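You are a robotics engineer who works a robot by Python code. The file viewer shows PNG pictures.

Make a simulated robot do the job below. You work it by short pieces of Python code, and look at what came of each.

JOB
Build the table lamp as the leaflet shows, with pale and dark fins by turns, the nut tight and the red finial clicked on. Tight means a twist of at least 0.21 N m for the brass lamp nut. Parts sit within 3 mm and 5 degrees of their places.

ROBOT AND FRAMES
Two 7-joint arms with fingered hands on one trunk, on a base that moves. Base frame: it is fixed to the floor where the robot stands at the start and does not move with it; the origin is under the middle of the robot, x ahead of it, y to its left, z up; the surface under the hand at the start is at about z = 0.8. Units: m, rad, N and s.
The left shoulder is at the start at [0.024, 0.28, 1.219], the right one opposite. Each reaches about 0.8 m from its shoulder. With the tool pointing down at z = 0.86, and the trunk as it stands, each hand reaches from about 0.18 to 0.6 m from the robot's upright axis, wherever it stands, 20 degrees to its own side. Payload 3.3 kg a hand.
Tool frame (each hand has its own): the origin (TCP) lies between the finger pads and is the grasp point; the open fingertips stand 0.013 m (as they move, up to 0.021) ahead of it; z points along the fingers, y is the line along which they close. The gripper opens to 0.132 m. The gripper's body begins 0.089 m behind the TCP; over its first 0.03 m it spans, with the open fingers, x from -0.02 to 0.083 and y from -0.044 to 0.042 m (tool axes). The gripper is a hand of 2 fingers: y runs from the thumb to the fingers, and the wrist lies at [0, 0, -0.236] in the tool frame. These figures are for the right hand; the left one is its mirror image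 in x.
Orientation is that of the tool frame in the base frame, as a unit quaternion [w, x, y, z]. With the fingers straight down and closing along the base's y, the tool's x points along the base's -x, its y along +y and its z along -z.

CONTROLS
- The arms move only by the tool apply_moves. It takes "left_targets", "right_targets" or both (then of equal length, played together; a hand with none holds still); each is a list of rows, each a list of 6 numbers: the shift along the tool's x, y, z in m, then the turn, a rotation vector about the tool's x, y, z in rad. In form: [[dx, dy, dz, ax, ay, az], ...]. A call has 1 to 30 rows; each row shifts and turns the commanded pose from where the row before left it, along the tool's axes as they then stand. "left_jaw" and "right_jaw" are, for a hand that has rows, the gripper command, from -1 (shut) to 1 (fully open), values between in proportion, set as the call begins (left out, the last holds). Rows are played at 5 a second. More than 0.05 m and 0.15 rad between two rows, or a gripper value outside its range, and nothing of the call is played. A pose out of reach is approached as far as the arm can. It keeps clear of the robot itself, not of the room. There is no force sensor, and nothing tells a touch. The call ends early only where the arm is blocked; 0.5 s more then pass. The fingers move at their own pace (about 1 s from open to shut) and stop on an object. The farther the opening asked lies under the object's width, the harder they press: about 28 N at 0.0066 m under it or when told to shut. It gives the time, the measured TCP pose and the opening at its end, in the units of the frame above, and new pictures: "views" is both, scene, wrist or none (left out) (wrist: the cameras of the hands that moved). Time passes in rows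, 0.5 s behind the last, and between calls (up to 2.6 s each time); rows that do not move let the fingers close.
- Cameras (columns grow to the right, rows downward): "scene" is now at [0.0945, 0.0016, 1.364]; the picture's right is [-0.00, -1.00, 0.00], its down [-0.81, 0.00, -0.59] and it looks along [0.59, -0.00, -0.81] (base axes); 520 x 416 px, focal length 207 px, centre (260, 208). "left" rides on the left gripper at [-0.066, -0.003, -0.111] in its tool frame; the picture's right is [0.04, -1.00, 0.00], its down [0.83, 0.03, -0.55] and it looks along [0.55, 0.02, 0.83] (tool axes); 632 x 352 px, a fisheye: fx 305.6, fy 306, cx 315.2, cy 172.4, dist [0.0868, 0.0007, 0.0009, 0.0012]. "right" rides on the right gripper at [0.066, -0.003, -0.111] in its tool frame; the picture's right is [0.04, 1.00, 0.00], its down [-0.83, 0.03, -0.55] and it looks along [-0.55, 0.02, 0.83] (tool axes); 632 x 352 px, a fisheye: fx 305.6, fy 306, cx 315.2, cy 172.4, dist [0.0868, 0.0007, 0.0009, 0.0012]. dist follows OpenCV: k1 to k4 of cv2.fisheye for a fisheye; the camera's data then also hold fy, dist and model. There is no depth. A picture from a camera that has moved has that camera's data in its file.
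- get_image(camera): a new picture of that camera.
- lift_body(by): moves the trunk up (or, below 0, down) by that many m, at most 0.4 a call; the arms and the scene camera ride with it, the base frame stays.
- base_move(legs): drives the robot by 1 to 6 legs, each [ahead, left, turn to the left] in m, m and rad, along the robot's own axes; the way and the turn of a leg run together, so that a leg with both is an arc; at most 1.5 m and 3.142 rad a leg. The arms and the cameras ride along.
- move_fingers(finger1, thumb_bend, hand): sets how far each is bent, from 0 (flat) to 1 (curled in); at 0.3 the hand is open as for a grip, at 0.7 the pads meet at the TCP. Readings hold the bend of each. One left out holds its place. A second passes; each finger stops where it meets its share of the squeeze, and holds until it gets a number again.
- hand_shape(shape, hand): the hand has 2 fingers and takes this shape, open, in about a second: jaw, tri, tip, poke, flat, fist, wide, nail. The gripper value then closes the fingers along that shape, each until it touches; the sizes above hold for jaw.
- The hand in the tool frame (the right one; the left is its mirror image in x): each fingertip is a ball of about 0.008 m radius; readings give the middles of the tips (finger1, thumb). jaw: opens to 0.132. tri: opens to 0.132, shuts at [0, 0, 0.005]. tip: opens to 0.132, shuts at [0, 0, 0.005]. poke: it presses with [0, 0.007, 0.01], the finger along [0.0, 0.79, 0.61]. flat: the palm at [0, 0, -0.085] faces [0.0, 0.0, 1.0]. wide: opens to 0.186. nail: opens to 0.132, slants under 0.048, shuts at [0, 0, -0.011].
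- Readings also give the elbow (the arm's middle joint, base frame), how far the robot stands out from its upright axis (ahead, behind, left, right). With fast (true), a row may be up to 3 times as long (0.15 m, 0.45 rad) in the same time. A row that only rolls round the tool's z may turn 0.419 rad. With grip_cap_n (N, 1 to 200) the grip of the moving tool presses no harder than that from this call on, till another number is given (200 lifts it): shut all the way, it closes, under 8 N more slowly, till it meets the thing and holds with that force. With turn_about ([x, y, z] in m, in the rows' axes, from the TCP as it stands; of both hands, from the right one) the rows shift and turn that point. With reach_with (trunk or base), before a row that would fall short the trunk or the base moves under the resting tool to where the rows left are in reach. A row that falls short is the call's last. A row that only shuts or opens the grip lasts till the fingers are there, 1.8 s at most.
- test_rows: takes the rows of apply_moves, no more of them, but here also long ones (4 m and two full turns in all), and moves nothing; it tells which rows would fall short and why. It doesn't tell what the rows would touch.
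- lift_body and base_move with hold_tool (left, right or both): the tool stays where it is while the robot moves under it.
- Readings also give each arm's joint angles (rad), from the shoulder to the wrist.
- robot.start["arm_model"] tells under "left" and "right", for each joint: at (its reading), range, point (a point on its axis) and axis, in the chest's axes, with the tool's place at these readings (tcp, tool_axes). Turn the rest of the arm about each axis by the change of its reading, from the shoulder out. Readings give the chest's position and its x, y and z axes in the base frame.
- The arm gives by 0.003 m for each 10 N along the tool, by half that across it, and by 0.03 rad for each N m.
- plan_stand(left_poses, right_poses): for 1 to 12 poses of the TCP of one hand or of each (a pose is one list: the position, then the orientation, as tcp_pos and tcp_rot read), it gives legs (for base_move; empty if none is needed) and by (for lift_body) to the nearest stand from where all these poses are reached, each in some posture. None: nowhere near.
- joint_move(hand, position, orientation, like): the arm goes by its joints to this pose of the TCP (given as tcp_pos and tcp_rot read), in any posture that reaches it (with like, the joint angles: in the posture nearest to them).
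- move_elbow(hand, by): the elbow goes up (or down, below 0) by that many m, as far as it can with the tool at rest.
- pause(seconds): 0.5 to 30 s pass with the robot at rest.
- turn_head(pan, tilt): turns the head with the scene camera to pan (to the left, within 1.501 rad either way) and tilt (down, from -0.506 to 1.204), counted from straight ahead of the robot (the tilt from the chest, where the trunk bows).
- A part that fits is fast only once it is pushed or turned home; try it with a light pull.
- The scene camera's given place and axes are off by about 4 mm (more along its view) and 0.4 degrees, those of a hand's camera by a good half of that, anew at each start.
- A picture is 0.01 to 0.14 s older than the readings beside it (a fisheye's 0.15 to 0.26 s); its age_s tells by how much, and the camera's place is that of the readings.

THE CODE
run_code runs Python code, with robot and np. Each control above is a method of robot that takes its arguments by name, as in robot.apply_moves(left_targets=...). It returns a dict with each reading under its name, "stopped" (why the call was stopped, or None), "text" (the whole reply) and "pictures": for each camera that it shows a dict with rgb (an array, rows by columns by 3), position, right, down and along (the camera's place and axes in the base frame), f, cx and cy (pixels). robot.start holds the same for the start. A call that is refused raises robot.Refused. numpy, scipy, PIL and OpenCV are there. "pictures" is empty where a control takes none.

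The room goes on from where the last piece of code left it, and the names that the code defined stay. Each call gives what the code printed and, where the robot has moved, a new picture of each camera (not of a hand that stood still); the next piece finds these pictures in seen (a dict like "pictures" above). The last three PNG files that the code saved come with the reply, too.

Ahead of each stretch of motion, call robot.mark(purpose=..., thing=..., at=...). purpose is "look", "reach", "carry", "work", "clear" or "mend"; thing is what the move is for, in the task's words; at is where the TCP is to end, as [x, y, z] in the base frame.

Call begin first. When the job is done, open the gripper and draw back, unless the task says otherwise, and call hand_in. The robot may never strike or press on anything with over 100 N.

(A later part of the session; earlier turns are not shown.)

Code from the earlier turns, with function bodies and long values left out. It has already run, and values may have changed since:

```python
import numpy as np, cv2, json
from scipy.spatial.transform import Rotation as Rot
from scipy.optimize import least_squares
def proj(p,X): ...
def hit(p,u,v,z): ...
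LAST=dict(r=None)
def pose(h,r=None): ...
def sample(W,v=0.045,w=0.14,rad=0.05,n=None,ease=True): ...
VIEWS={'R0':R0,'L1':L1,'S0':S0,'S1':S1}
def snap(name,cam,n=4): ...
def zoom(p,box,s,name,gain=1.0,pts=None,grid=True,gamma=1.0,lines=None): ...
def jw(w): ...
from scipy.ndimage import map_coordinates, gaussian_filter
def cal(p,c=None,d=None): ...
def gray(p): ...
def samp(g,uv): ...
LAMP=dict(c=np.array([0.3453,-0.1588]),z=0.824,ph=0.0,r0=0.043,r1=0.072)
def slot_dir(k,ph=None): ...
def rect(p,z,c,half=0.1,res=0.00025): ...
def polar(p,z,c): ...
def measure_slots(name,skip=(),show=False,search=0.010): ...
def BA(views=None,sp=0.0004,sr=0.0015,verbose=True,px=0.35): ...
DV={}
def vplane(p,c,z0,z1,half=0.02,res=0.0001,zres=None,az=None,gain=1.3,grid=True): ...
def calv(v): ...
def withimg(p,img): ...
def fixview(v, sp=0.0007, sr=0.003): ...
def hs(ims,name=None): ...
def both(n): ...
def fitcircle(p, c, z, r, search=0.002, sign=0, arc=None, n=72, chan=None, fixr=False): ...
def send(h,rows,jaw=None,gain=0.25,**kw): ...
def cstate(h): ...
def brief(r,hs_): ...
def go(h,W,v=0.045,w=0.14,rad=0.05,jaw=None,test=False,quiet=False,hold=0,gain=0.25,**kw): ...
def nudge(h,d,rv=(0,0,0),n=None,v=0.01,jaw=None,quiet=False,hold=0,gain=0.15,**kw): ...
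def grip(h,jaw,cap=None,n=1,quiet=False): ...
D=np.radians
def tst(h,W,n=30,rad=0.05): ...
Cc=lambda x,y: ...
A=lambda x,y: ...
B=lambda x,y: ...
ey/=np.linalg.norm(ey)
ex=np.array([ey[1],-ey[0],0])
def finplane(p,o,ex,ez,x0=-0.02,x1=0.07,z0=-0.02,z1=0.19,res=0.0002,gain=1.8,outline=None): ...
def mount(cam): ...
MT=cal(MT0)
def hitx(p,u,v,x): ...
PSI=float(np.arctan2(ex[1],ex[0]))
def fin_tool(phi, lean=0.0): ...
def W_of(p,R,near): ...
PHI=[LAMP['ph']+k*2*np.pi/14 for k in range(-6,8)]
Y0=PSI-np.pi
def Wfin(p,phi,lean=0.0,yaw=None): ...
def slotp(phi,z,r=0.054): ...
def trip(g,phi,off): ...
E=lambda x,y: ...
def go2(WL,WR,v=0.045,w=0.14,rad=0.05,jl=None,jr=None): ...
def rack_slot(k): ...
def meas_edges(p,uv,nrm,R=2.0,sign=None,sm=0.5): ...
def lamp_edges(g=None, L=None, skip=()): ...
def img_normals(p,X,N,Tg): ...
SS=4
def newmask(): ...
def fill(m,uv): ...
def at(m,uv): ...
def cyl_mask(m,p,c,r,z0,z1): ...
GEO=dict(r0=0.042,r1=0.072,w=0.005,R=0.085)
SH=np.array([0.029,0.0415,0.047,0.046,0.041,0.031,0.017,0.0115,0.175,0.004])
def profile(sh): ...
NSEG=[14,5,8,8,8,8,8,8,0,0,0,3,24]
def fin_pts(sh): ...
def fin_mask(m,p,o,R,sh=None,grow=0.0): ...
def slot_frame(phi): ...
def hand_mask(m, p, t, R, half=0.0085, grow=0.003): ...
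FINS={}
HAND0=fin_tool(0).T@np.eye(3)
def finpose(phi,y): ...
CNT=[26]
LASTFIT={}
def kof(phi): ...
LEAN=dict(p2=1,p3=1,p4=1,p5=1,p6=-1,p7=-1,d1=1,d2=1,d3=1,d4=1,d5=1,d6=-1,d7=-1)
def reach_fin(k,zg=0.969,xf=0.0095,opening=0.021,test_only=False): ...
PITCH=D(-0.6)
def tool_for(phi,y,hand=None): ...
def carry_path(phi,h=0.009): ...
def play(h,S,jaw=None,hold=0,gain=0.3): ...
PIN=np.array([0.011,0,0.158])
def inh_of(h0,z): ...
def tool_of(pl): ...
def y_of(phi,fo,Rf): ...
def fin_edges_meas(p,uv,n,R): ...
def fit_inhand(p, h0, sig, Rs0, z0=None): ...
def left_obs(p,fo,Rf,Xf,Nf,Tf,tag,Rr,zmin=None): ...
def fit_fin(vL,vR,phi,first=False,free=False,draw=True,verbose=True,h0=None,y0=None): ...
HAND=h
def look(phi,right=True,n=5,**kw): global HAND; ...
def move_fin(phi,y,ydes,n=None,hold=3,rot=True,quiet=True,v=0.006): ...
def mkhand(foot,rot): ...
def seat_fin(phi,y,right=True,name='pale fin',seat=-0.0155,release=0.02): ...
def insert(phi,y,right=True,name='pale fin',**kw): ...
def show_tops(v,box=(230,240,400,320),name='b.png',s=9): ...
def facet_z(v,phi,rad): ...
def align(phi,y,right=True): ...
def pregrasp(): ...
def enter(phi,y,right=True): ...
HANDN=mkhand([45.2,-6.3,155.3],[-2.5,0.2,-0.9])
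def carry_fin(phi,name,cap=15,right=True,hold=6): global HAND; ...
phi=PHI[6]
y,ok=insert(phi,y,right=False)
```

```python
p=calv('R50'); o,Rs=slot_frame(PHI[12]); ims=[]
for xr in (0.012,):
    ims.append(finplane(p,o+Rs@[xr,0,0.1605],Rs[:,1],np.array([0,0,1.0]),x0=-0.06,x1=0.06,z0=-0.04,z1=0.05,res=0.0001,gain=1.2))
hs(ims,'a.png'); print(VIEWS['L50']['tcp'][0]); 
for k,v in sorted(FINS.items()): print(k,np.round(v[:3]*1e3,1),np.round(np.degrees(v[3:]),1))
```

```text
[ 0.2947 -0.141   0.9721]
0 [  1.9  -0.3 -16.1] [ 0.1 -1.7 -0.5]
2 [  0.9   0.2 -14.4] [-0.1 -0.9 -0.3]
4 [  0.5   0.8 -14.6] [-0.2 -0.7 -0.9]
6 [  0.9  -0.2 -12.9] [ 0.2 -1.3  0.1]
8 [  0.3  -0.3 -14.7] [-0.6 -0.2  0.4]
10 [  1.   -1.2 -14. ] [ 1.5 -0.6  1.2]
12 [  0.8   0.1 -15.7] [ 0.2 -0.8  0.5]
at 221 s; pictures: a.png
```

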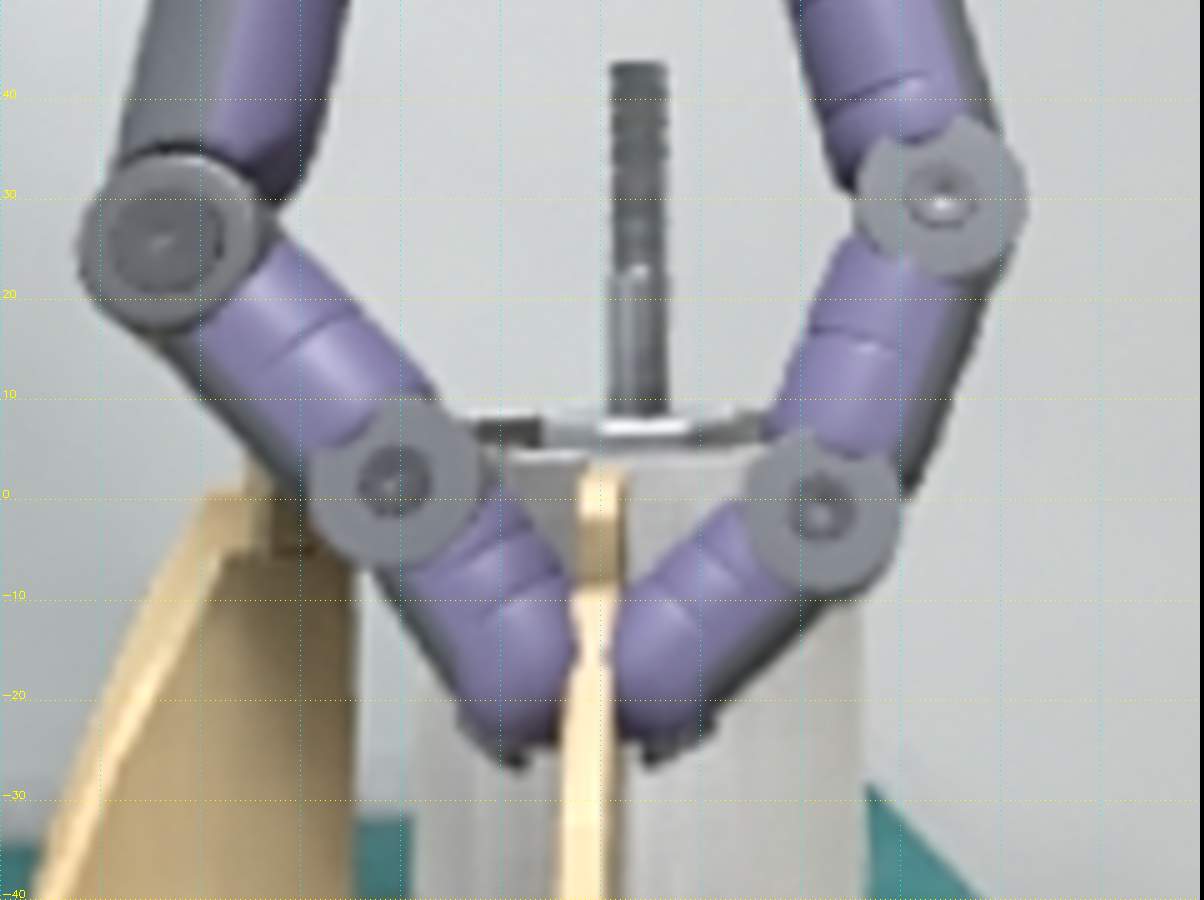

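```python
def ring(c,z,r,sgn,n=60):
    a=np.linspace(0,2*np.pi,n,endpoint=False); d=np.c_[np.cos(a),np.sin(a),0*a]; return np.r_[c,z]+d*r,d*sgn
def tube_obs(p,T,Rr,occ=None):
    X1,N1=ring(T[:2],T[2],T[3],1); X2,N2=ring(T[:2],T[2],T[4],-1); X=np.vstack([X1,X2]); N=np.vstack([N1,N2])
    uv,n=img_normals(p,X,N,np.cross(N,[0,0,1])); d,s=meas_edges(p,uv,n,Rr,sign=1); ok=s>5
    if occ is not None: ok&=~at(occ,uv)
    return ok,uv[ok]+n[ok]*d[ok,None],n[ok]
def tube_pts(T): return np.vstack([ring(T[:2],T[2],T[3],1)[0],ring(T[:2],T[2],T[4],-1)[0]])
vs=['L41','L42','L46','L47','L48','L49','L53','L54','L55','L56','L60','L61','L62','L63','L69','L70','L71','L76','L77','L78']
T=np.r_[LAMP['c'],0.985,0.0245,0.0285]; ps=[calv(v) for v in vs]
for v,p in zip(vs,ps):
    t=T.copy()
    for Rr in (5,3,1.5):
        M=tube_obs(p,t,Rr); t[:3]=least_squares(lambda x:np.sum((proj(p,tube_pts(np.r_[x,T[3:]])[M[0]])-M[1])*M[2],1),t[:3],x_scale=1e-3,loss='cauchy',f_scale=0.5).x
    print(v,np.round((t[:3]-T[:3])*1e3,1),M[0].sum(),round(float(p['position'][2]-VIEWS[v]['position'][2])*1e3,1))
```

```text
L41 [ 0.5 -2.4 -1.6] 106 1.1
L42 [ 1.  -2.2 -1. ] 108 0.3
L46 [ 2.5 -1.6 -1.3] 113 0.4
L47 [ 2.6 -2.  -0.6] 114 1.8
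L48 [ 2.7 -2.  -0.8] 114 2.2
L49 [ 2.8 -1.7 -0.9] 115 1.9
L53 [ 0.8  0.1 -1.3] 108 0.1
L54 [-0.2  0.2 -1.2] 106 -0.4
L55 [ 0.9 -0.1 -1.5] 106 -0.1
L56 [ 1.1  0.  -1.3] 108 2.1
L60 [ 0.6  0.7 -1.6] 112 0.3
L61 [ 0.8  0.8 -1.9] 112 -0.5
L62 [ 0.7  1.2 -1.6] 112 0.2
L63 [ 0.8  0.9 -2. ] 113 1.2
L69 [-0.7  0.4 -2. ] 114 1.2
L70 [-0.6  0.6 -2.2] 113 1.6
L71 [-0.6  0.7 -1.6] 113 1.2
L76 [-1.1 -1.1 -0.9] 113 1.3
L77 [-1.1 -0.6 -2.6] 115 -0.4
L78 [-0.9 -0.9 -1.4] 114 1.4
at 221 s; pictures: none, as the robot has not moved
```

```python
REF={}
def chroma(p,uv):
    f=p['_f']; c=np.stack([map_coordinates(ch,[uv[:,1]-0.5,uv[:,0]-0.5],order=3,prefilter=False,mode='nearest') for ch in f],-1); return (c[:,0]-c[:,2])/(c.sum(1)+20)
def fit_dark(v,phi,stage1=False,free=False,h0=None,draw=True,verbose=True):
    h0=h0 or HAND; P_=VIEWS[v]; o,Rs=slot_frame(phi); k0=kof(phi)
    sig=np.array([0.002,0.002,0.0015,0.03,0.02,0.02]) if stage1 else np.array([0.002,0.004,0.006,0.03,0.02,0.01]) if free else np.array([0.0004,0.001,0.0005,0.008,0.008,0.006])
    starts=[[0,a,0,b,0,0] for a in (-0.002,0,0.002) for b in (-0.02,0,0.02)] if stage1 else [[r,a,-0.0105,-a/0.16,r/0.16,0] for a in (0,-0.003,0.003,-0.006,0.006) for r in (0,-0.003)] if free else [[0]*6]
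    if free: h0=inh_of(h0,np.array([0,0,-0.0105,0,0,0])); starts=[np.array(s)+[0,0,0.0105,0,0,0] for s in starts]
    z=max((fit_inhand(P_,h0,sig,(3.5,2.5,1.5,1.2) if len(starts)>1 else (2.2,1.5,1.2),s) for s in starts),key=lambda r:r[1])[0]
    T0=np.r_[LAMP['c']+[0.0005,-0.00055]+(Rs@[-0.0015,0.0003,0])[:2],0.9835,0.0245,0.0285] if stage1 else REF['T']
    XL,NL,TL=lamp_edges(); m=(TL==-1)|((TL==k0)&stage1); XL,NL,TL=XL[m],NL[m],TL[m]
    an=np.arange(-30,30,1.5); Xr=np.array([np.r_[LAMP['c'],LAMP['z']]+slot_dir(0,phi+D(a))*GEO['R'] for a in an]); Nr=-np.array([slot_dir(0,phi+D(a)) for a in an])
    XL=np.vstack([XL[TL!=-1],Xr]); NL=np.vstack([NL[TL!=-1],Nr]); TL=np.r_[TL[TL!=-1],np.full(len(an),-1)]
    XJ=[];NJ=[]
    for sg in (1,-1):
        d=slot_dir(k0+sg); t=np.array([-d[1],d[0],0])*sg
        for r in np.linspace(0.047,0.070,14): XJ.append(np.r_[LAMP['c'],LAMP['z']]+d*r-t*0.002); NJ.append(t)
    XJ=np.array(XJ); NJ=np.array(NJ); useJ=np.ones(len(XJ),bool)
    if not stage1: XJ,useJ=REF['XJ'],REF['useJ']
    Xf,Nf,Tf,tag=fin_pts(SH); x=np.r_[z,np.zeros(6),np.zeros(3)]
    def finw(x,pl):
        t,Rt=tool_of(pl); a,b=inh_of(h0,x[:6]); return t+Rt@a,Rt@b,t,Rt
    for it,Rr in enumerate((5,3,2.5,1.5,1.2)):
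        p=cal(P_,None,x[6:12]); fo,Rf,t,Rt=finw(x,p)
        own=newmask(); fin_mask(own,p,fo,Rf); hm=newmask(); hand_mask(hm,p,t,Rt,grow=0.0005,half=0.0085 if not free else 0.012)
        occ=cv2.dilate(own,np.ones((2*SS+1,2*SS+1),np.uint8))|hm
        uv,n=img_normals(p,XL,NL,np.cross(NL,[0,0,1])); d,s=meas_edges(p,uv,n,min(Rr,2.5),sign=1); q=uv+n*d[:,None]
        ok=(s>1.5)&~at(occ,uv)&~at(occ,q)&((TL!=-1)|((chroma(p,q+2*n)<0.04)&(chroma(p,q-2*n)<0.04)))&(it>=1); ML=(XL[ok],q[ok],n[ok],np.clip(s[ok]/4,0.4,1))
        uv,n=img_normals(p,XJ,NJ,np.cross(NJ,[0,0,1])); d,s=meas_edges(p,uv,n,min(Rr,2.5) if not stage1 else 2.0,sign=1); q=uv+n*d[:,None]
        okJ=(s>2)&~at(occ,uv)&(chroma(p,q+2*n)>0.05)&useJ&(it>=1); MJ=(XJ[okJ],q[okJ],n[okJ]); qJ=q
        MT_=tube_obs(p,np.r_[T0[:3]+x[12:],T0[3:]],Rr,hm|own); MF=left_obs(p,fo,Rf,Xf,Nf,Tf,tag,1.3,LAMP['z']+0.0003)
        def f(x,det=False):
            p=cal(P_,None,x[6:12]); fo,Rf,_,_=finw(x,p); Xw=fo+Xf@Rf.T; e=lambda X,M:np.sum((proj(p,X)-M[1])*M[2],1) if len(X) else np.zeros(0)
            parts=[e(ML[0],ML)*ML[3],e(MJ[0],MJ)*(0.2 if stage1 else 1),e(tube_pts(np.r_[T0[:3]+x[12:],T0[3:]])[MT_[0]],MT_)*0.6,e(Xw[MF[0]],MF)*MF[3]]
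            return parts if det else np.concatenate([x[:6]/sig,x[6:9]/0.0012,x[9:12]/0.004,x[12:]/(np.array([0.0007,0.0007,0.0004]) if stage1 else 0.00005)]+[q/0.3 for q in parts])
        x=least_squares(f,x,x_scale=1e-3,loss='soft_l1' if Rr>2 else 'cauchy',f_scale=1.5).x
    DV[v]=x[6:12]; p=cal(P_,None,x[6:12]); fo,Rf,tt,Rt=finw(x,p); y=y_of(phi,fo,Rf); inh=inh_of(h0,x[:6])
    if stage1:
        XJ2=np.array([hit(p,*q,LAMP['z']) for q in qJ]); off=np.sum((XJ2-XJ)*NJ,1); REF.update(T=np.r_[T0[:3]+x[12:],T0[3:]],XJ=XJ2,useJ=okJ)
        if verbose: print('   junction offsets',[round(float(np.median(off[i:i+14][okJ[i:i+14]]))*1e3,2) if okJ[i:i+14].any() else None for i in (0,14)],'tube',np.round(x[12:]*1e3,2),'slot pts',int((TL[ok]!=-1).sum()))
    if verbose: print(v,'foot rad,tan,up',np.round(y[:3]*1e3,2),'lean,pitch,yaw',np.round(np.degrees(y[3:]),2),'|',[(len(q),round(float(np.median(np.abs(q))),2) if len(q) else 0) for q in f(x,True)],'| hand',np.round((inh[0]+inh[1]@[0.014,0,0])*1e3,1),np.round(np.degrees(Rot.from_matrix(HAND0.T@inh[1]).as_rotvec()),1))
    if draw:
        sl=proj(p,o+np.array([[0,.0025,0],[.03,.0025,0],[.03,-.0025,0],[0,-.0025,0],[0,.0025,0]])@Rs.T)
        hs([zoom(p,(275,65,375,190),7,None,1.7,gamma=0.75,pts=np.vstack([ML[1],MJ[1],MF[1]]),lines=[sl]),zoom(p,(275,65,375,190),7,None,1.7,gamma=0.75)],'a.png')
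    return y,inh,tt
def lookd(phi,n=8,**kw):
    global HAND
    CNT[0]+=1; v='L%d'%CNT[0]; snap(v,'left',n); y,inh,tt=fit_dark(v,phi,**kw); LASTFIT.update(y=y,inh=inh,vL=v,vR=None)
    if not kw.get('free'): HAND=inh
    return y
def reach_dark(k,zg=0.975,xf=0.0035,opening=0.02):
    s=cstate('left'); g=rack_slot(k)+ex*xf+ey*(0.003*LEAN[k]); g[2]=zg
    up=s.copy(); up[2]=1.075; far=(s[0]<0.36 or s[1]<-0.17)
    mid=Wfin([0.66,0.04,1.045],0.7*Y0+0.3*s[3]+np.pi); pre=Wfin([0.735,0.29,1.035],PSI); W=[up]; rad=[0.03]
    if far or abs(s[3]-Y0)>1.2: W.append(Wfin([0.48,-0.10,1.075],0.3*Y0+0.7*s[3]+np.pi)); rad.append(0.06)
    W+=[mid,pre,Wfin(g+[0,0,0.055],PSI),Wfin(g,PSI)]; rad+=[0.12,0.04,0.02]
    robot.mark(purpose="reach", thing="dark fin", at=[float(x) for x in g])
    if not go('left',W,rad=rad,test=True): return False
    S=sample([s]+W[:-1]+[Wfin(g+[0,0,0.028],PSI)],rad=rad); S=np.vstack([S,[Wfin(g+[0,0,z],PSI) for z in (0.016,0.007,0.0)]])
    if LAST['r']['left_gripper_width']<0.015:   # rise clear of the neighbours before opening further
        n0=int(np.argmax(S[:,2]>s[2]+0.03))+2; ok=play('left',S[:n0],gain=0) and play('left',S[n0:],jaw=jw(opening),hold=2)
    else: ok=play('left',S,jaw=jw(opening),hold=2)
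    CNT[0]+=1; p=snap('L%d'%CNT[0],'left',5); zoom(p,(200,40,400,220),5,'b.png',1.7,gamma=0.7); return ok
HANDP=HANDN; HANDN=inh_of(HANDP,np.array([0.0045,0,-0.0062,0,0,0])); print((HANDN[0]+HANDN[1]@[0.014,0,0])*1e3)
reach_dark('d1'); z=pregrasp()
zoom(snap('Rx','right',3),(520,230,632,352),7,'c.png',1.2);
```

```text
[ 42.7589  -6.6413 162.5536]
19 rows every row is in reach
left t 226.1 state [ 0.7761  0.3524  0.9771 -3.2023 -0.0153 -0.3048] err [-0.7  1.1  2.1  2.9 -5.4 -2.3] w 0.0216 q [1.641, 2.155, -2.187, 1.7, -0.791, -0.319, -2.421] stop None
fin in hand: radial, lateral, up (mm) [-2.   0.7 -6.2] rot [ 2.5 -0.1 -4.4] score 29.0
at 226 s; pictures: scene, left, b.png, c.png
```

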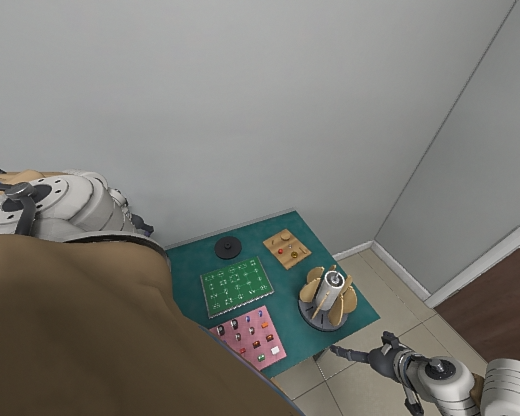

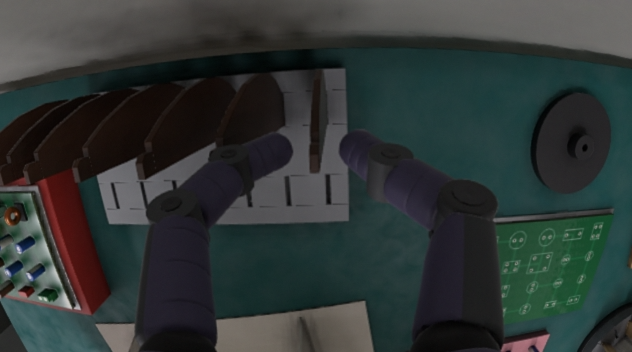

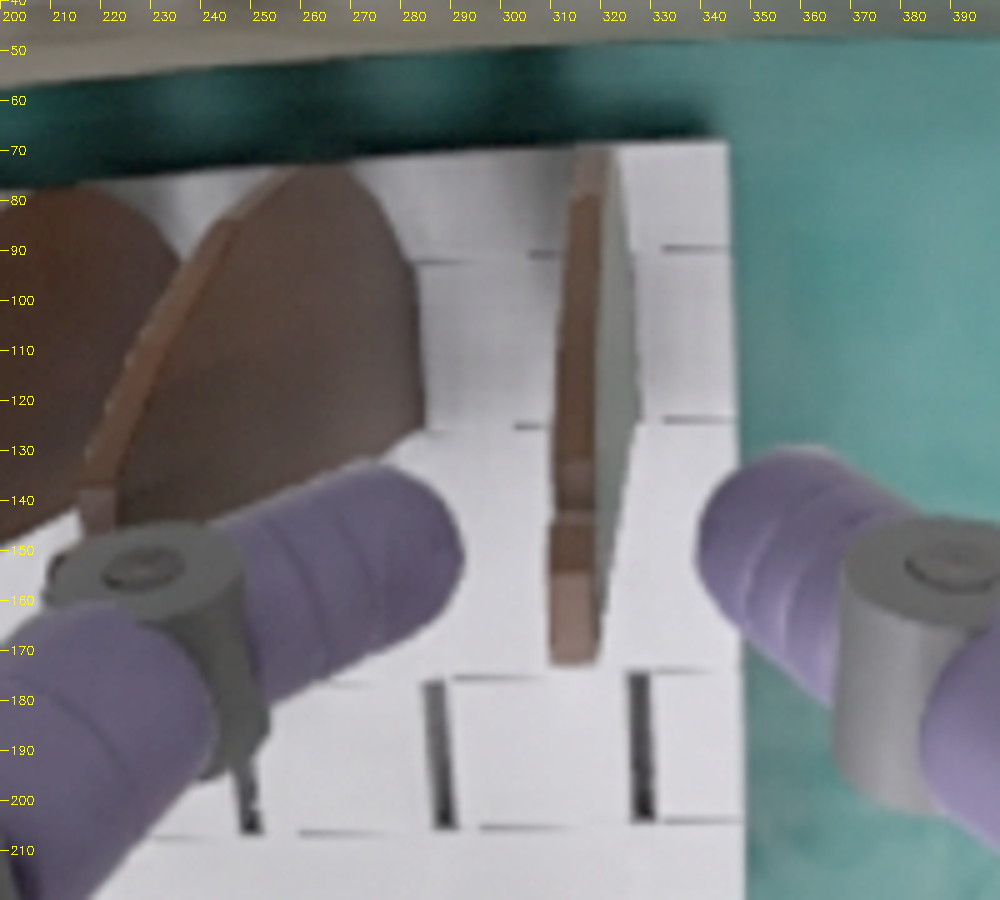

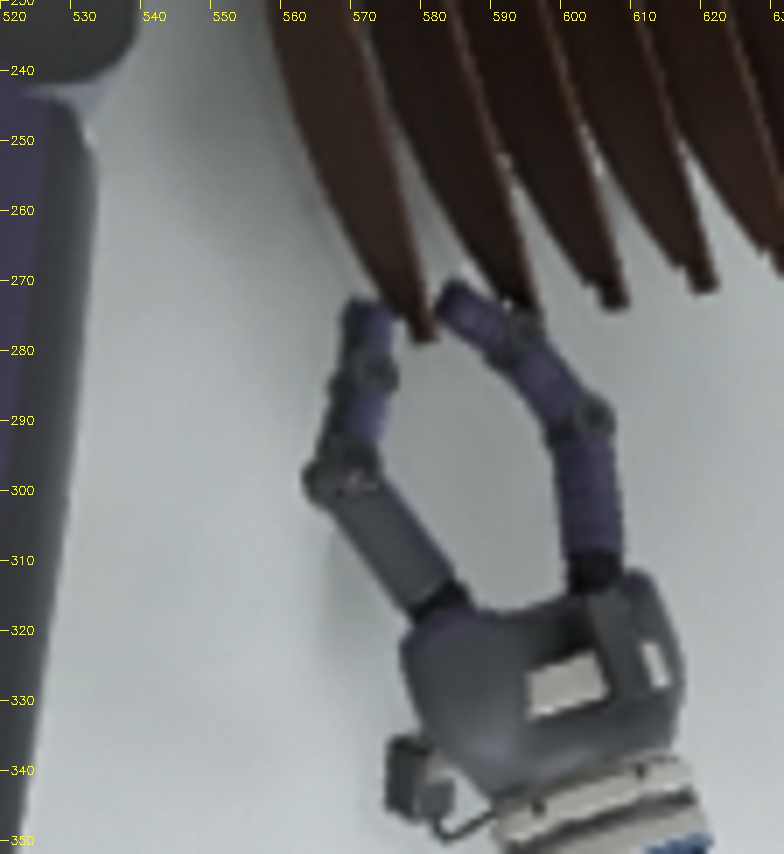

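```python
import inspect
print(SH)
p=snap('Lx','left',8)
zoom(p,(0,0,632,352),2,'a.png',1.3,gamma=0.8)
zoom(p,(270,50,370,200),7,'b.png',1.7,gamma=0.7)
```

```text
[0.028  0.0412 0.0461 0.0453 0.0399 0.0303 0.018  0.0115 0.1748 0.0042]
at 226 s; pictures: a.png, b.png
```

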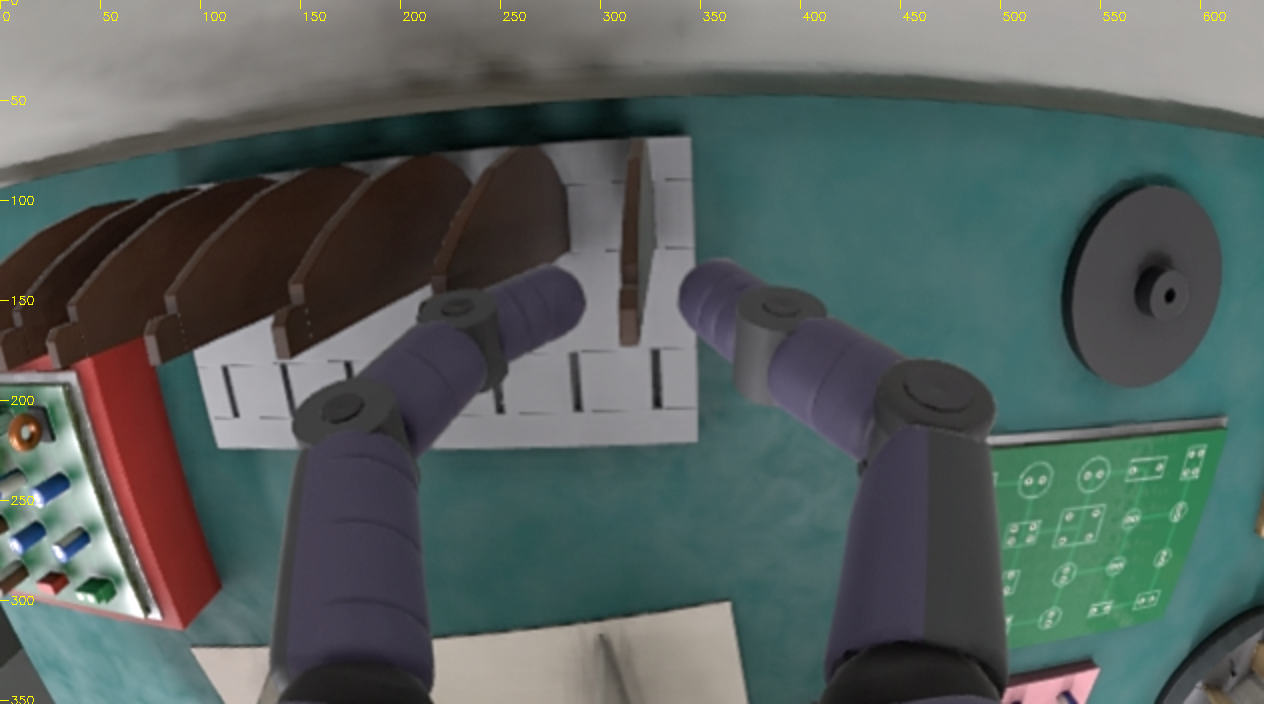

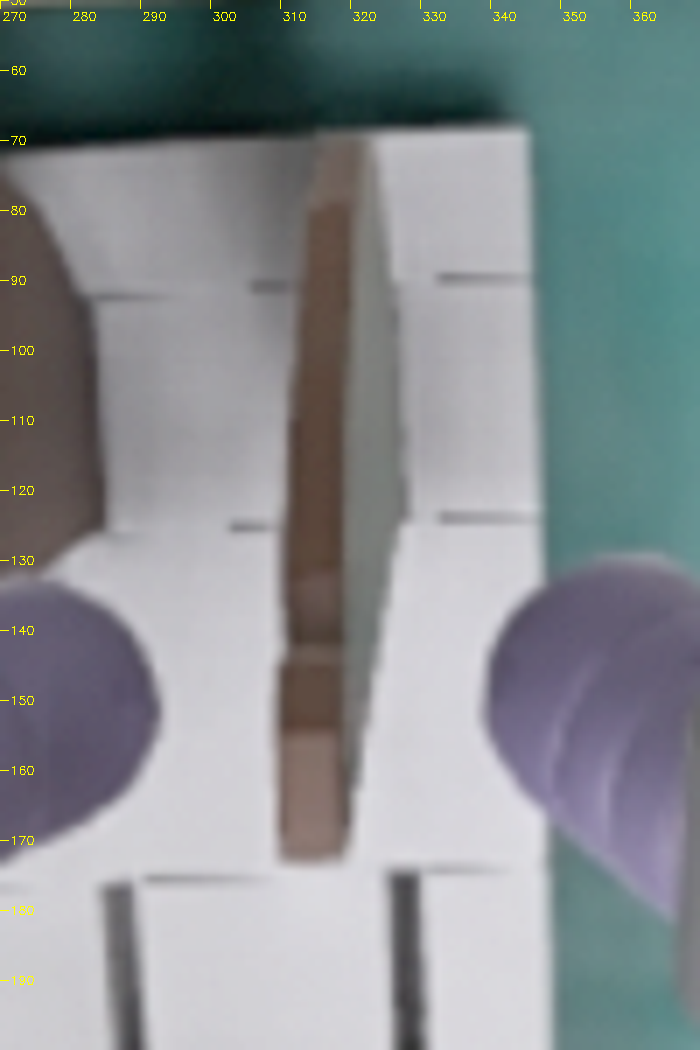

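```python
left_obs_pale=left_obs
def left_obs(p,fo,Rf,Xf,Nf,Tf,tag,Rr,zmin=None):
    own=newmask(); fin_mask(own,p,fo,Rf); Xw=fo+Xf@Rf.T
    uv,n=img_normals(p,Xw,Nf@Rf.T,Tf@Rf.T); ins,outs=at(own,uv-n*0.8),at(own,uv+n*0.8); n=np.where((outs&~ins)[:,None],-n,n)
    sil=at(own,uv-n*0.8)&~at(own,uv+n*0.45)&~at(own,uv+n*1.5)
    top=(tag[:,0]==11)&(tag[:,1]==1)&(uv[:,1]>169)
    face=np.isin(tag[:,0],(5,6,7))&(uv[:,1]<129)        # both borders of the curved edge face
    vis=((uv[:,1]<129)&sil&(tag[:,0]!=12))|face|(tag[:,0]==112)|top
    d,s,ca,cb=fin_edges_meas(p,uv,n,Rr); ok=vis&(s>1.2)&(cb<0.05)&((ca>cb+0.02)|~(face|top))
    if zmin is not None: ok&=Xw[:,2]>zmin
    w=np.clip(s/5,0.3,1); idx=np.where(ok)[0]
    if len(idx): w[idx]/=np.sqrt((np.linalg.norm(uv[idx,None]-uv[None,idx],axis=-1)<1.0).sum(1))
    return ok,uv[ok]+n[ok]*d[ok,None],n[ok],w[ok]
def show_inhand(p,h,name='a.png',gain=1.7,gamma=0.7):
    pm=dict(MT); pm['rgb']=p['rgb']; pm['_f']=p['_f']; fo,Rf=h; Xf,Nf,Tf,tag=fin_pts(SH)
    M=left_obs(pm,fo,Rf,Xf,Nf,Tf,tag,1.3); Pf=profile(SH); Q=np.vstack([a+(b-a)*np.linspace(0,1,4,endpoint=False)[:,None] for a,b in zip(Pf,np.roll(Pf,-1,0))]+[Pf[:1]])
    U=[proj(pm,fo+np.c_[Q[:,0],np.full(len(Q),sg*SH[9]/2),Q[:,1]]@Rf.T) for sg in (1,-1)]
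    hs([zoom(pm,(285,55,355,190),7,None,gain,gamma=gamma,pts=M[1]),zoom(pm,(285,55,355,190),7,None,gain,gamma=gamma,lines=U)],name)
VIEWS['L%d'%CNT[0]]=p
z=pregrasp(); show_inhand(p,inh_of(HANDN,z)); print(PIN,NSEG)
h=inh_of(HANDN,z); print('tip centre in the fin frame',h[1].T@(np.array([0,0,0.005])-h[0]), 'nominal',HANDN[1].T@(np.array([0,0,0.005])-HANDN[0]))
```

```text
fin in hand: radial, lateral, up (mm) [ 0.3 -1.4  0.9] rot [ 0.1 -0.4  2.3] score 50.3
[0.011 0.    0.158] [14, 5, 8, 8, 8, 8, 8, 8, 0, 0, 0, 3, 24]
tip centre in the fin frame [0.0074 0.001  0.1623] nominal [ 0.0077 -0.0006  0.1633]
at 226 s; pictures: a.png
```

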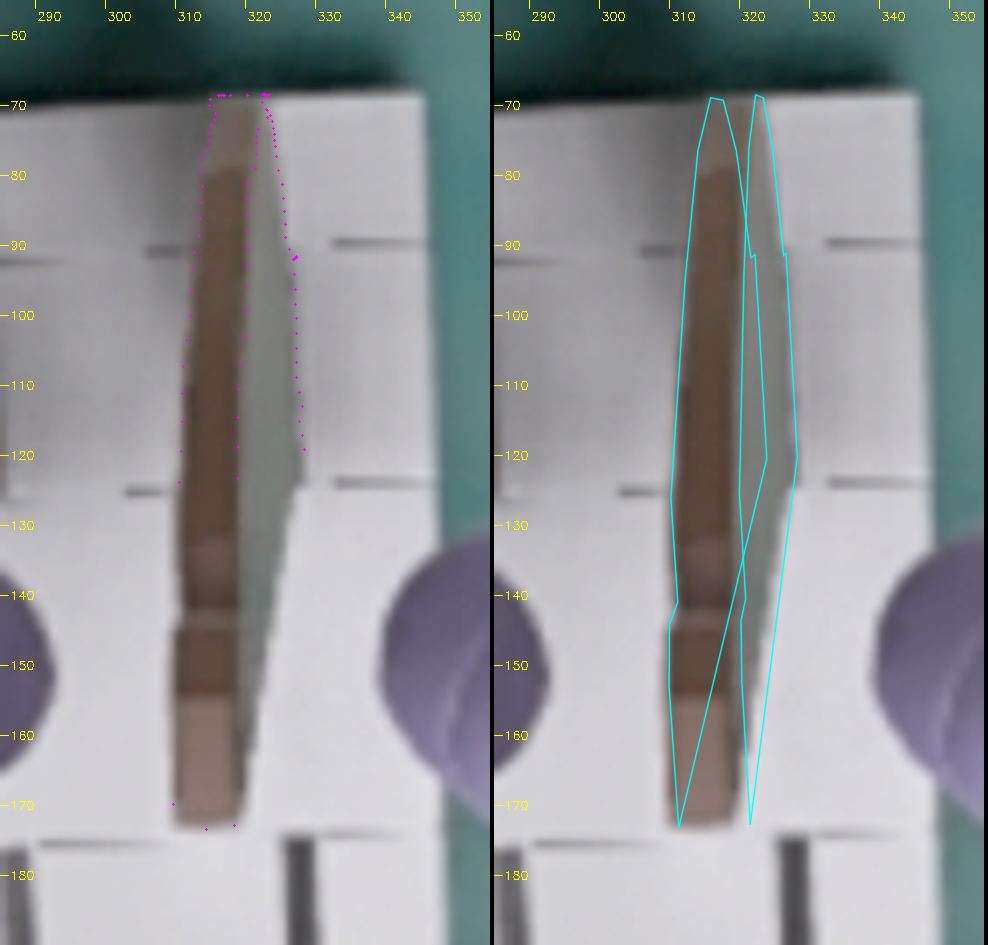

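```python
for k,y in sorted(FINS.items()): print(k,round(np.degrees(LAMP['ph']+k*2*np.pi/14),1),np.round(y[:3]*1e3,1),np.round(np.degrees(y[3:]),1))
ps=snap('Sx','scene',8); pr=snap('Rx','right',8)
zoom(ps,(0,0,520,416),2,'a.png',1.2,gamma=0.8); zoom(pr,(0,0,632,352),2,'b.png',1.3,gamma=0.8)
```

```text
0 8.9 [  1.9  -0.3 -16.1] [ 0.1 -1.7 -0.5]
2 60.3 [  0.9   0.2 -14.4] [-0.1 -0.9 -0.3]
4 111.8 [  0.5   0.8 -14.6] [-0.2 -0.7 -0.9]
6 163.2 [  0.9  -0.2 -12.9] [ 0.2 -1.3  0.1]
8 214.6 [  0.3  -0.3 -14.7] [-0.6 -0.2  0.4]
10 266.1 [  1.   -1.2 -14. ] [ 1.5 -0.6  1.2]
12 317.5 [  0.8   0.1 -15.7] [ 0.2 -0.8  0.5]
at 226 s; pictures: a.png, b.png
```

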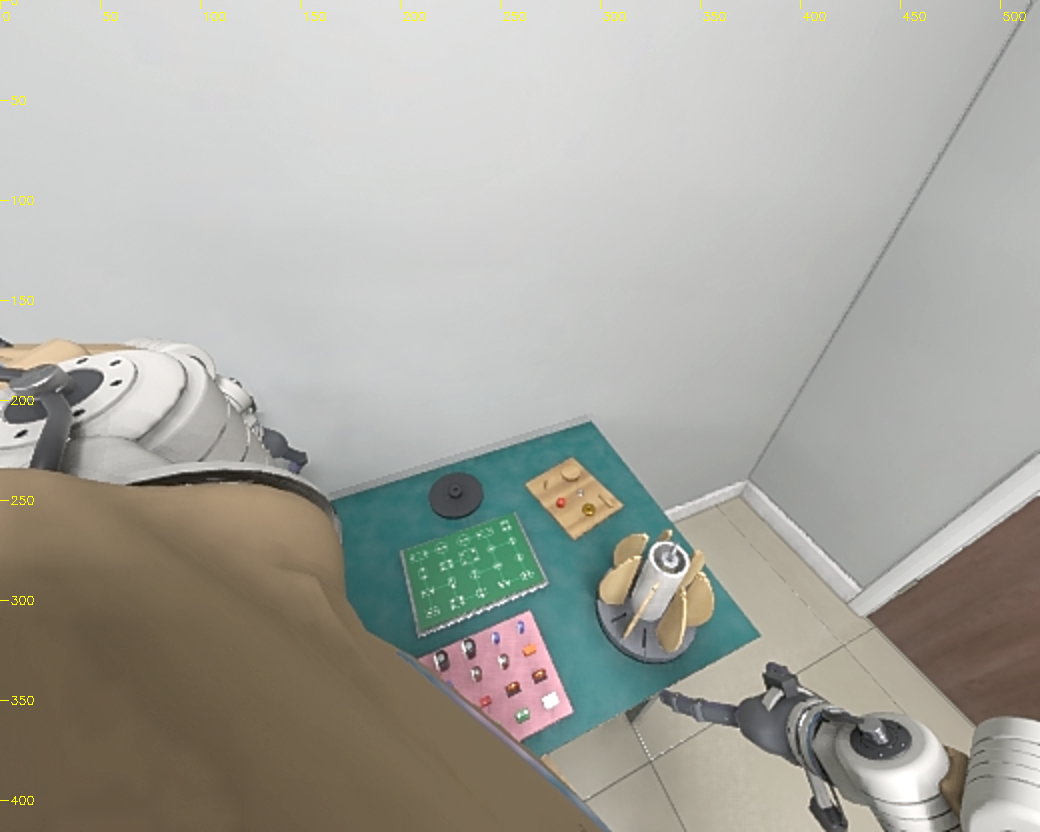

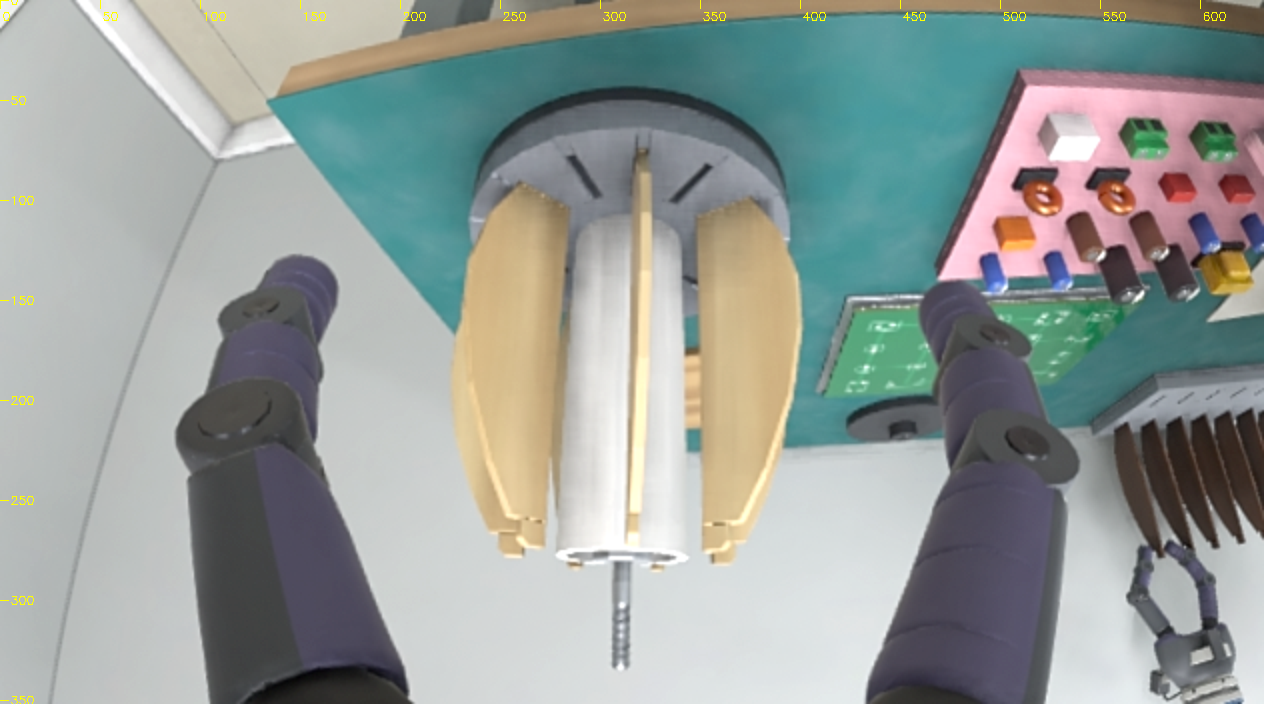

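```python
pm=dict(MT); pm['rgb']=p['rgb']; pm['_f']=p['_f']
Pf=profile(SH)
for nm,hh in (('fit',inh_of(HANDN,z)),('nominal',HANDN)):
    print(nm,np.round(proj(pm,hh[0]+np.c_[Pf[:,0],np.zeros(len(Pf)),Pf[:,1]]@hh[1].T)[:,1],1))
# from the readings and the rack's place
t,Rt=pose('left'); o=rack_slot('d1'); print(o,t)
col=p['rgb'][60:180,314:317].mean(1); 
g=np.abs(np.diff(col,axis=0)).sum(1); print([(i+61,round(float(x),1)) for i,x in enumerate(g) if x>8])
# fit of radial, up and pitch to the facet borders
obs={12:173.0,11:154.5,10:143.2,4:69.0}
def ff(q):
    hh=inh_of(HANDN,np.array([q[0],0,q[1],0,q[2],0])); v=proj(pm,hh[0]+np.c_[Pf[:,0],np.zeros(len(Pf)),Pf[:,1]]@hh[1].T)[:,1]
    return np.r_[v[12]-173.0,v[11]-154.5,v[10]-143.2,v.min()-69.0,v[1]-91.0+0*q[0],(q[2]+0.01)/0.01]
o_=least_squares(ff,[0,0,0],x_scale=1e-3); print(o_.x,o_.fun)
```

```text
fit [120.4  91.2  91.7  76.4  69.2  68.7  76.2  94.6 125.9 140.8 144.  152.8 173. ]
nominal [121.8  92.7  93.1  77.8  70.5  70.   77.3  95.4 126.2 141.  144.1 152.8 172.9]
[0.7731 0.3485 0.82  ] [0.7761 0.3524 0.9771]
[(68, 22.0), (69, 32.7), (70, 11.7), (80, 14.0), (132, 10.3), (142, 19.3), (143, 9.3), (145, 16.7), (154, 19.7), (155, 24.0), (156, 11.3), (172, 26.0), (173, 62.7), (174, 62.7), (175, 14.0)]
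[ 0.0001  0.0002 -0.0096] [ 0.2375 -1.3438  1.1951 -0.1207  0.0214  0.0382]
at 226 s; pictures: none, as the robot has not moved
```

```python
OFF=0.0055
def dark_path(phi,h=0.010,off=OFF,mode=None,s=None):
    s=cstate('left') if s is None else s; up=s.copy(); up[2]=1.035
    out=up.copy(); out[1]=0.28; out[0]=s[0]-0.03-(s[1]-out[1])*0.058; out[2]=1.045
    e=tool_for(phi,[0,off,h,0,PITCH,0],HANDN); er=np.r_[np.cos(phi),np.sin(phi),0,0,0,0]
    mid=Wfin([0.65,0.03,1.045],PSI+0.3*(phi-PSI)); W=[up,out,mid]; rad=[0.02,0.06,0.12]
    mode=mode or ('side' if D(-75)<phi<D(145) else 'top')
    if mode=='side':
        e2=e.copy(); e2[2]=1.04; pre=e2+er*0.085; pre[2]=1.045
        if phi>D(45): W.append(Wfin([0.47,-0.02,1.045],PSI+0.7*(phi-PSI))); rad.append(0.06)
        if phi>D(120): W.append(Wfin([0.34,-0.02,1.045],PSI+0.92*(phi-PSI))); rad.append(0.05)
        if phi<D(-45): W.append(Wfin([0.52,-0.25,1.045],PSI+0.8*(phi-PSI))); rad.append(0.06)
        return W+[pre,e2],rad+[0.025,0.012],e
    top=e.copy(); top[2]=1.225; m2=Wfin([0.50,-0.11,1.225],PSI+0.7*(phi-PSI))
    return W+[m2,top],rad+[0.05,0.015],e
for i in (1,3,5,7,9,11,13):
    for mode in (None,'top'):
        W,rad,e=dark_path(PHI[i],mode=mode); print(i,round(np.degrees(PHI[i]),1),mode,end=' ')
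        go('left',W+[e,e-[0,0,0.016,0,0,0]],rad=rad+[0.001],test=True)
```

```text
1 -119.7 None 26 rows every row is in reach
1 -119.7 top 26 rows every row is in reach
3 -68.2 None 23 rows every row is in reach
3 -68.2 top 25 rows every row is in reach
5 -16.8 None 20 rows every row is in reach
5 -16.8 top 24 rows every row is in reach
7 34.6 None 19 rows every row is in reach
7 34.6 top 24 rows every row is in reach
9 86.1 None 21 rows every row is in reach
9 86.1 top 25 rows every row is in reach
11 137.5 None 27 rows every row is in reach
11 137.5 top 29 rows every row is in reach
13 188.9 None 35 rows every row is in reach
13 188.9 top 35 rows every row is in reach
at 226 s; pictures: scene
```

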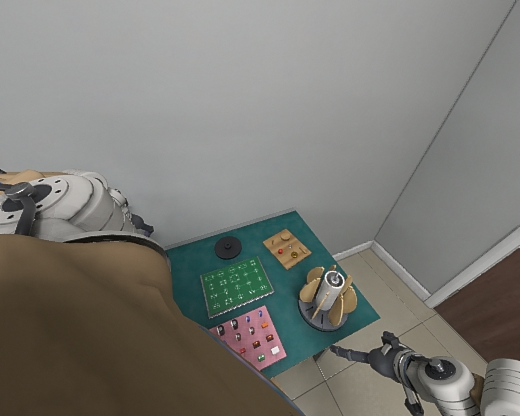

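```python
def carry_dark(phi,mode=None,cap=15,hold=6,h=0.010,off=OFF):
    global HAND
    HAND=HANDN; W,rad,e=dark_path(phi,h,off,mode)
    if not go('left',W+[e,e-[0,0,0.016,0,0,0]],rad=rad+[0.001],test=True): return None
    grip('left',-1,cap,quiet=True)
    robot.mark(purpose="carry", thing="dark fin", at=[float(x) for x in tool_for(phi,[0,0,-0.004,0,0,0])[:3]])
    dz=np.array([0,0,1.0,0,0,0])
    S=sample([cstate('left')]+W+[e+dz*0.02],rad=rad); S=np.vstack([S,e+dz*0.008,e])
    return play('left',S,hold=hold)
phi=PHI[11]
ok=carry_dark(phi,'top')
if ok:
    y=lookd(phi,stage1=True); pr=snap('R%d'%CNT[0],'right',5); zoom(pr,(240,40,440,352),3,'b.png',1.3,gamma=0.8)
```

```text
29 rows every row is in reach
left t 236.2 state [ 0.3069 -0.1294  1.0053 -0.7287  0.1751  0.262 ] err [-0.1 -0.3  2.1 -1.1 -1.8  4. ] w 0.0021 q [1.557, 0.124, -2.108, 1.126, -0.997, 0.511, 1.66] stop None
   junction offsets [1.77, 0.31] tube [ 0.49  0.11 -0.25] slot pts 14
L82 foot rad,tan,up [-1.44  4.08 12.34] lean,pitch,yaw [-0.02 -0.63  0.2 ] | [(42, 0.14), (21, 0.14), (90, 0.07), (80, 0.14)] | hand [ 43.5  -8.4 160.7] [-2.6 -0.  -1.2]
at 236 s; pictures: scene, left, a.png, b.png
```

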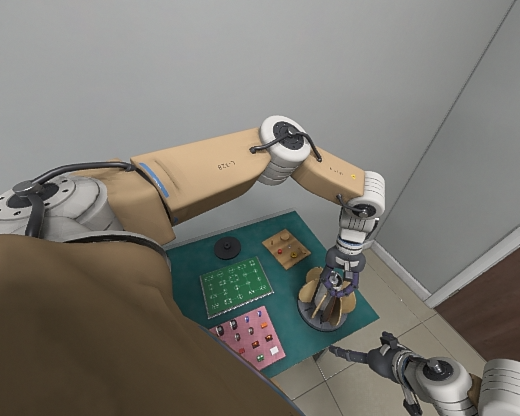

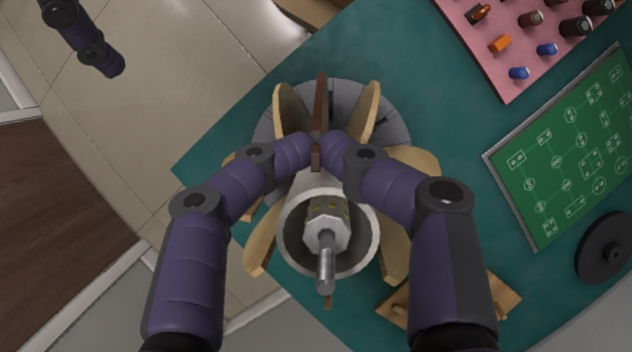

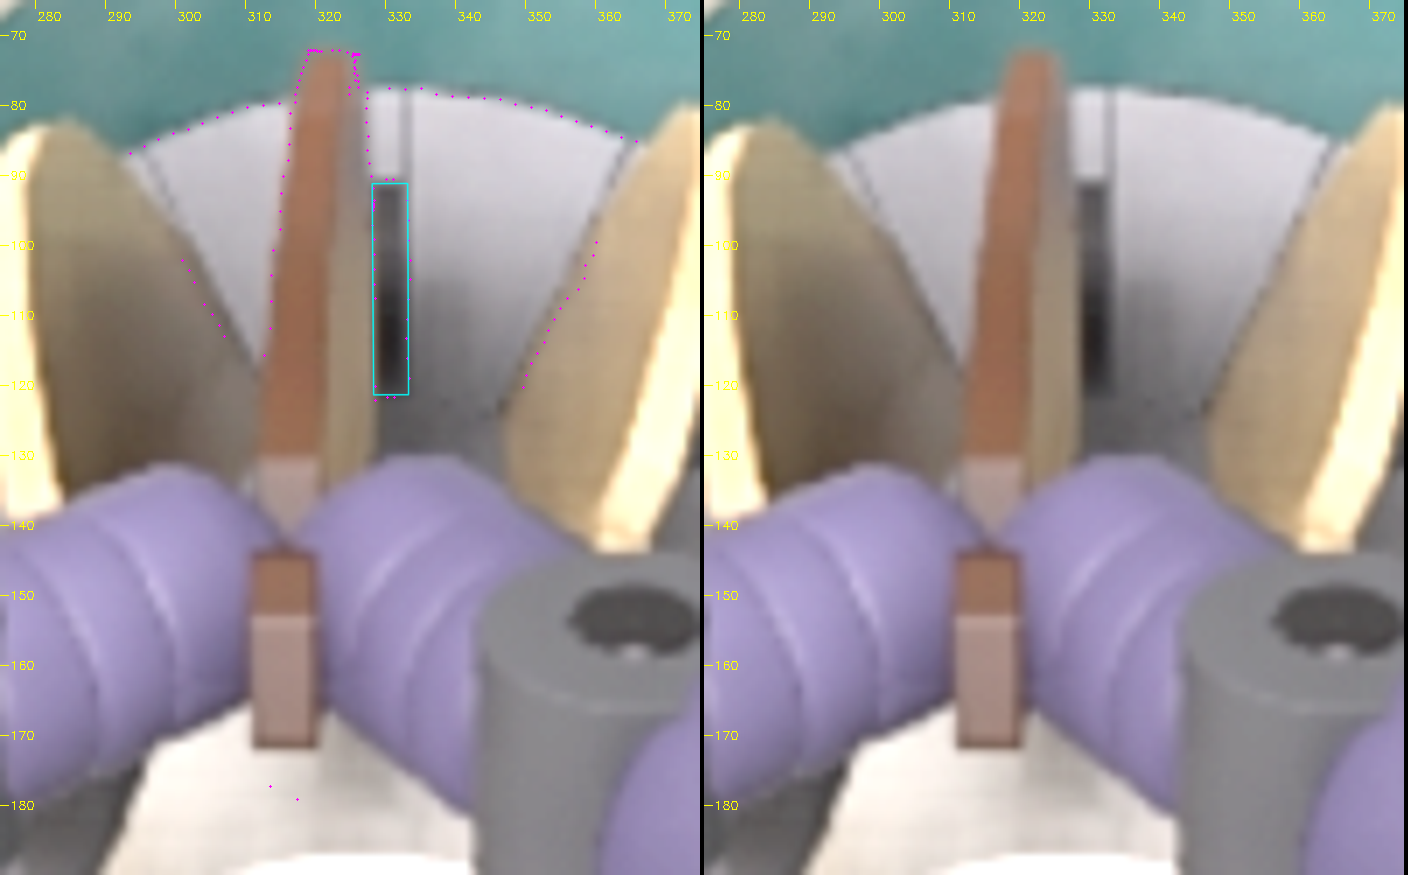

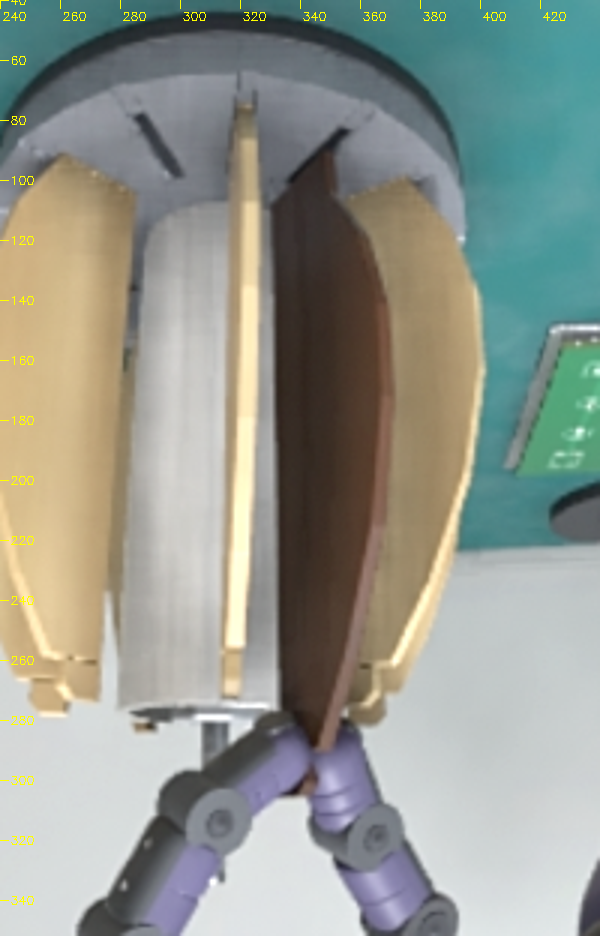

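```python
def tab_marks(p):
    # rows of the tab's three cross edges and the column of its middle
    meas_edges(p,np.array([[10.,10]]),np.array([[1.,0]])); f=p['_f']
    val=lambda u,v:np.stack([map_coordinates(c,[v-0.5,u-0.5],order=3,prefilter=False,mode='nearest') for c in f],-1)
    vs=np.arange(135,190,0.1); I=np.mean([val(np.full(len(vs),u),vs) for u in np.arange(313,318,0.5)],0); g=np.gradient(gaussian_filter(I,(5,0)),axis=0)/0.1
    m=np.linalg.norm(g,axis=1); pk=[i for i in range(1,len(m)-1) if m[i]>m[i-1] and m[i]>=m[i+1] and m[i]>4]
    return [(round(float(vs[i]),1),round(float(g[i].mean()),1)) for i in pk]
print(tab_marks(VIEWS['L82'])); print(tab_marks(VIEWS['Lx']))
z=max((fit_inhand(VIEWS['L82'],HANDN,np.array([0.002,0.002,0.0015,0.03,0.02,0.02]),(2.5,1.5,1.2),[r,a,0,b,pp,0]) for a in (-0.001,0.001) for b in (0.0,) for r in (0,0.001) for pp in (0,0.015)),key=lambda r:r[1]); print(np.round(z[0][:3]*1e3,1),np.round(np.degrees(z[0][3:]),2),z[1])
h1=inh_of(HANDN,z[0]); show_inhand(VIEWS['L82'],h1,'b.png')
GAIN,GAM=1.7,0.75
y,inh,tt=fit_fin('L82','R82',phi,h0=h1,draw=2,y0=1)
print('tip centre in the fin frame',inh[1].T@(np.array([0,0,0.005])-inh[0]))
```

```text
[(139.5, -2.8), (143.1, -6.7), (145.1, 5.7), (152.9, 13.9), (154.9, -4.4), (170.4, -10.1), (172.2, 36.6), (188.6, 27.4)]
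[(142.2, 5.6), (144.9, -3.9), (154.7, 7.5), (173.5, 21.5)]
[-0.3 -1.6 -1.2] [-0.07  0.94 -0.18] 44.99519415745538
L82 foot rad,tan,up [-2.75  4.28  8.34] lean,pitch,yaw [-0.06  0.16  0.36] | [(22, 0.09), (76, 0.15), (78, 0.16), (46, 0.17)] | hand [ 45.8  -8.4 163.8] [-2.6  0.9 -1.2]
tip centre in the fin frame [0.0081 0.0009 0.1654]
at 236 s; pictures: b.png, a.png
```

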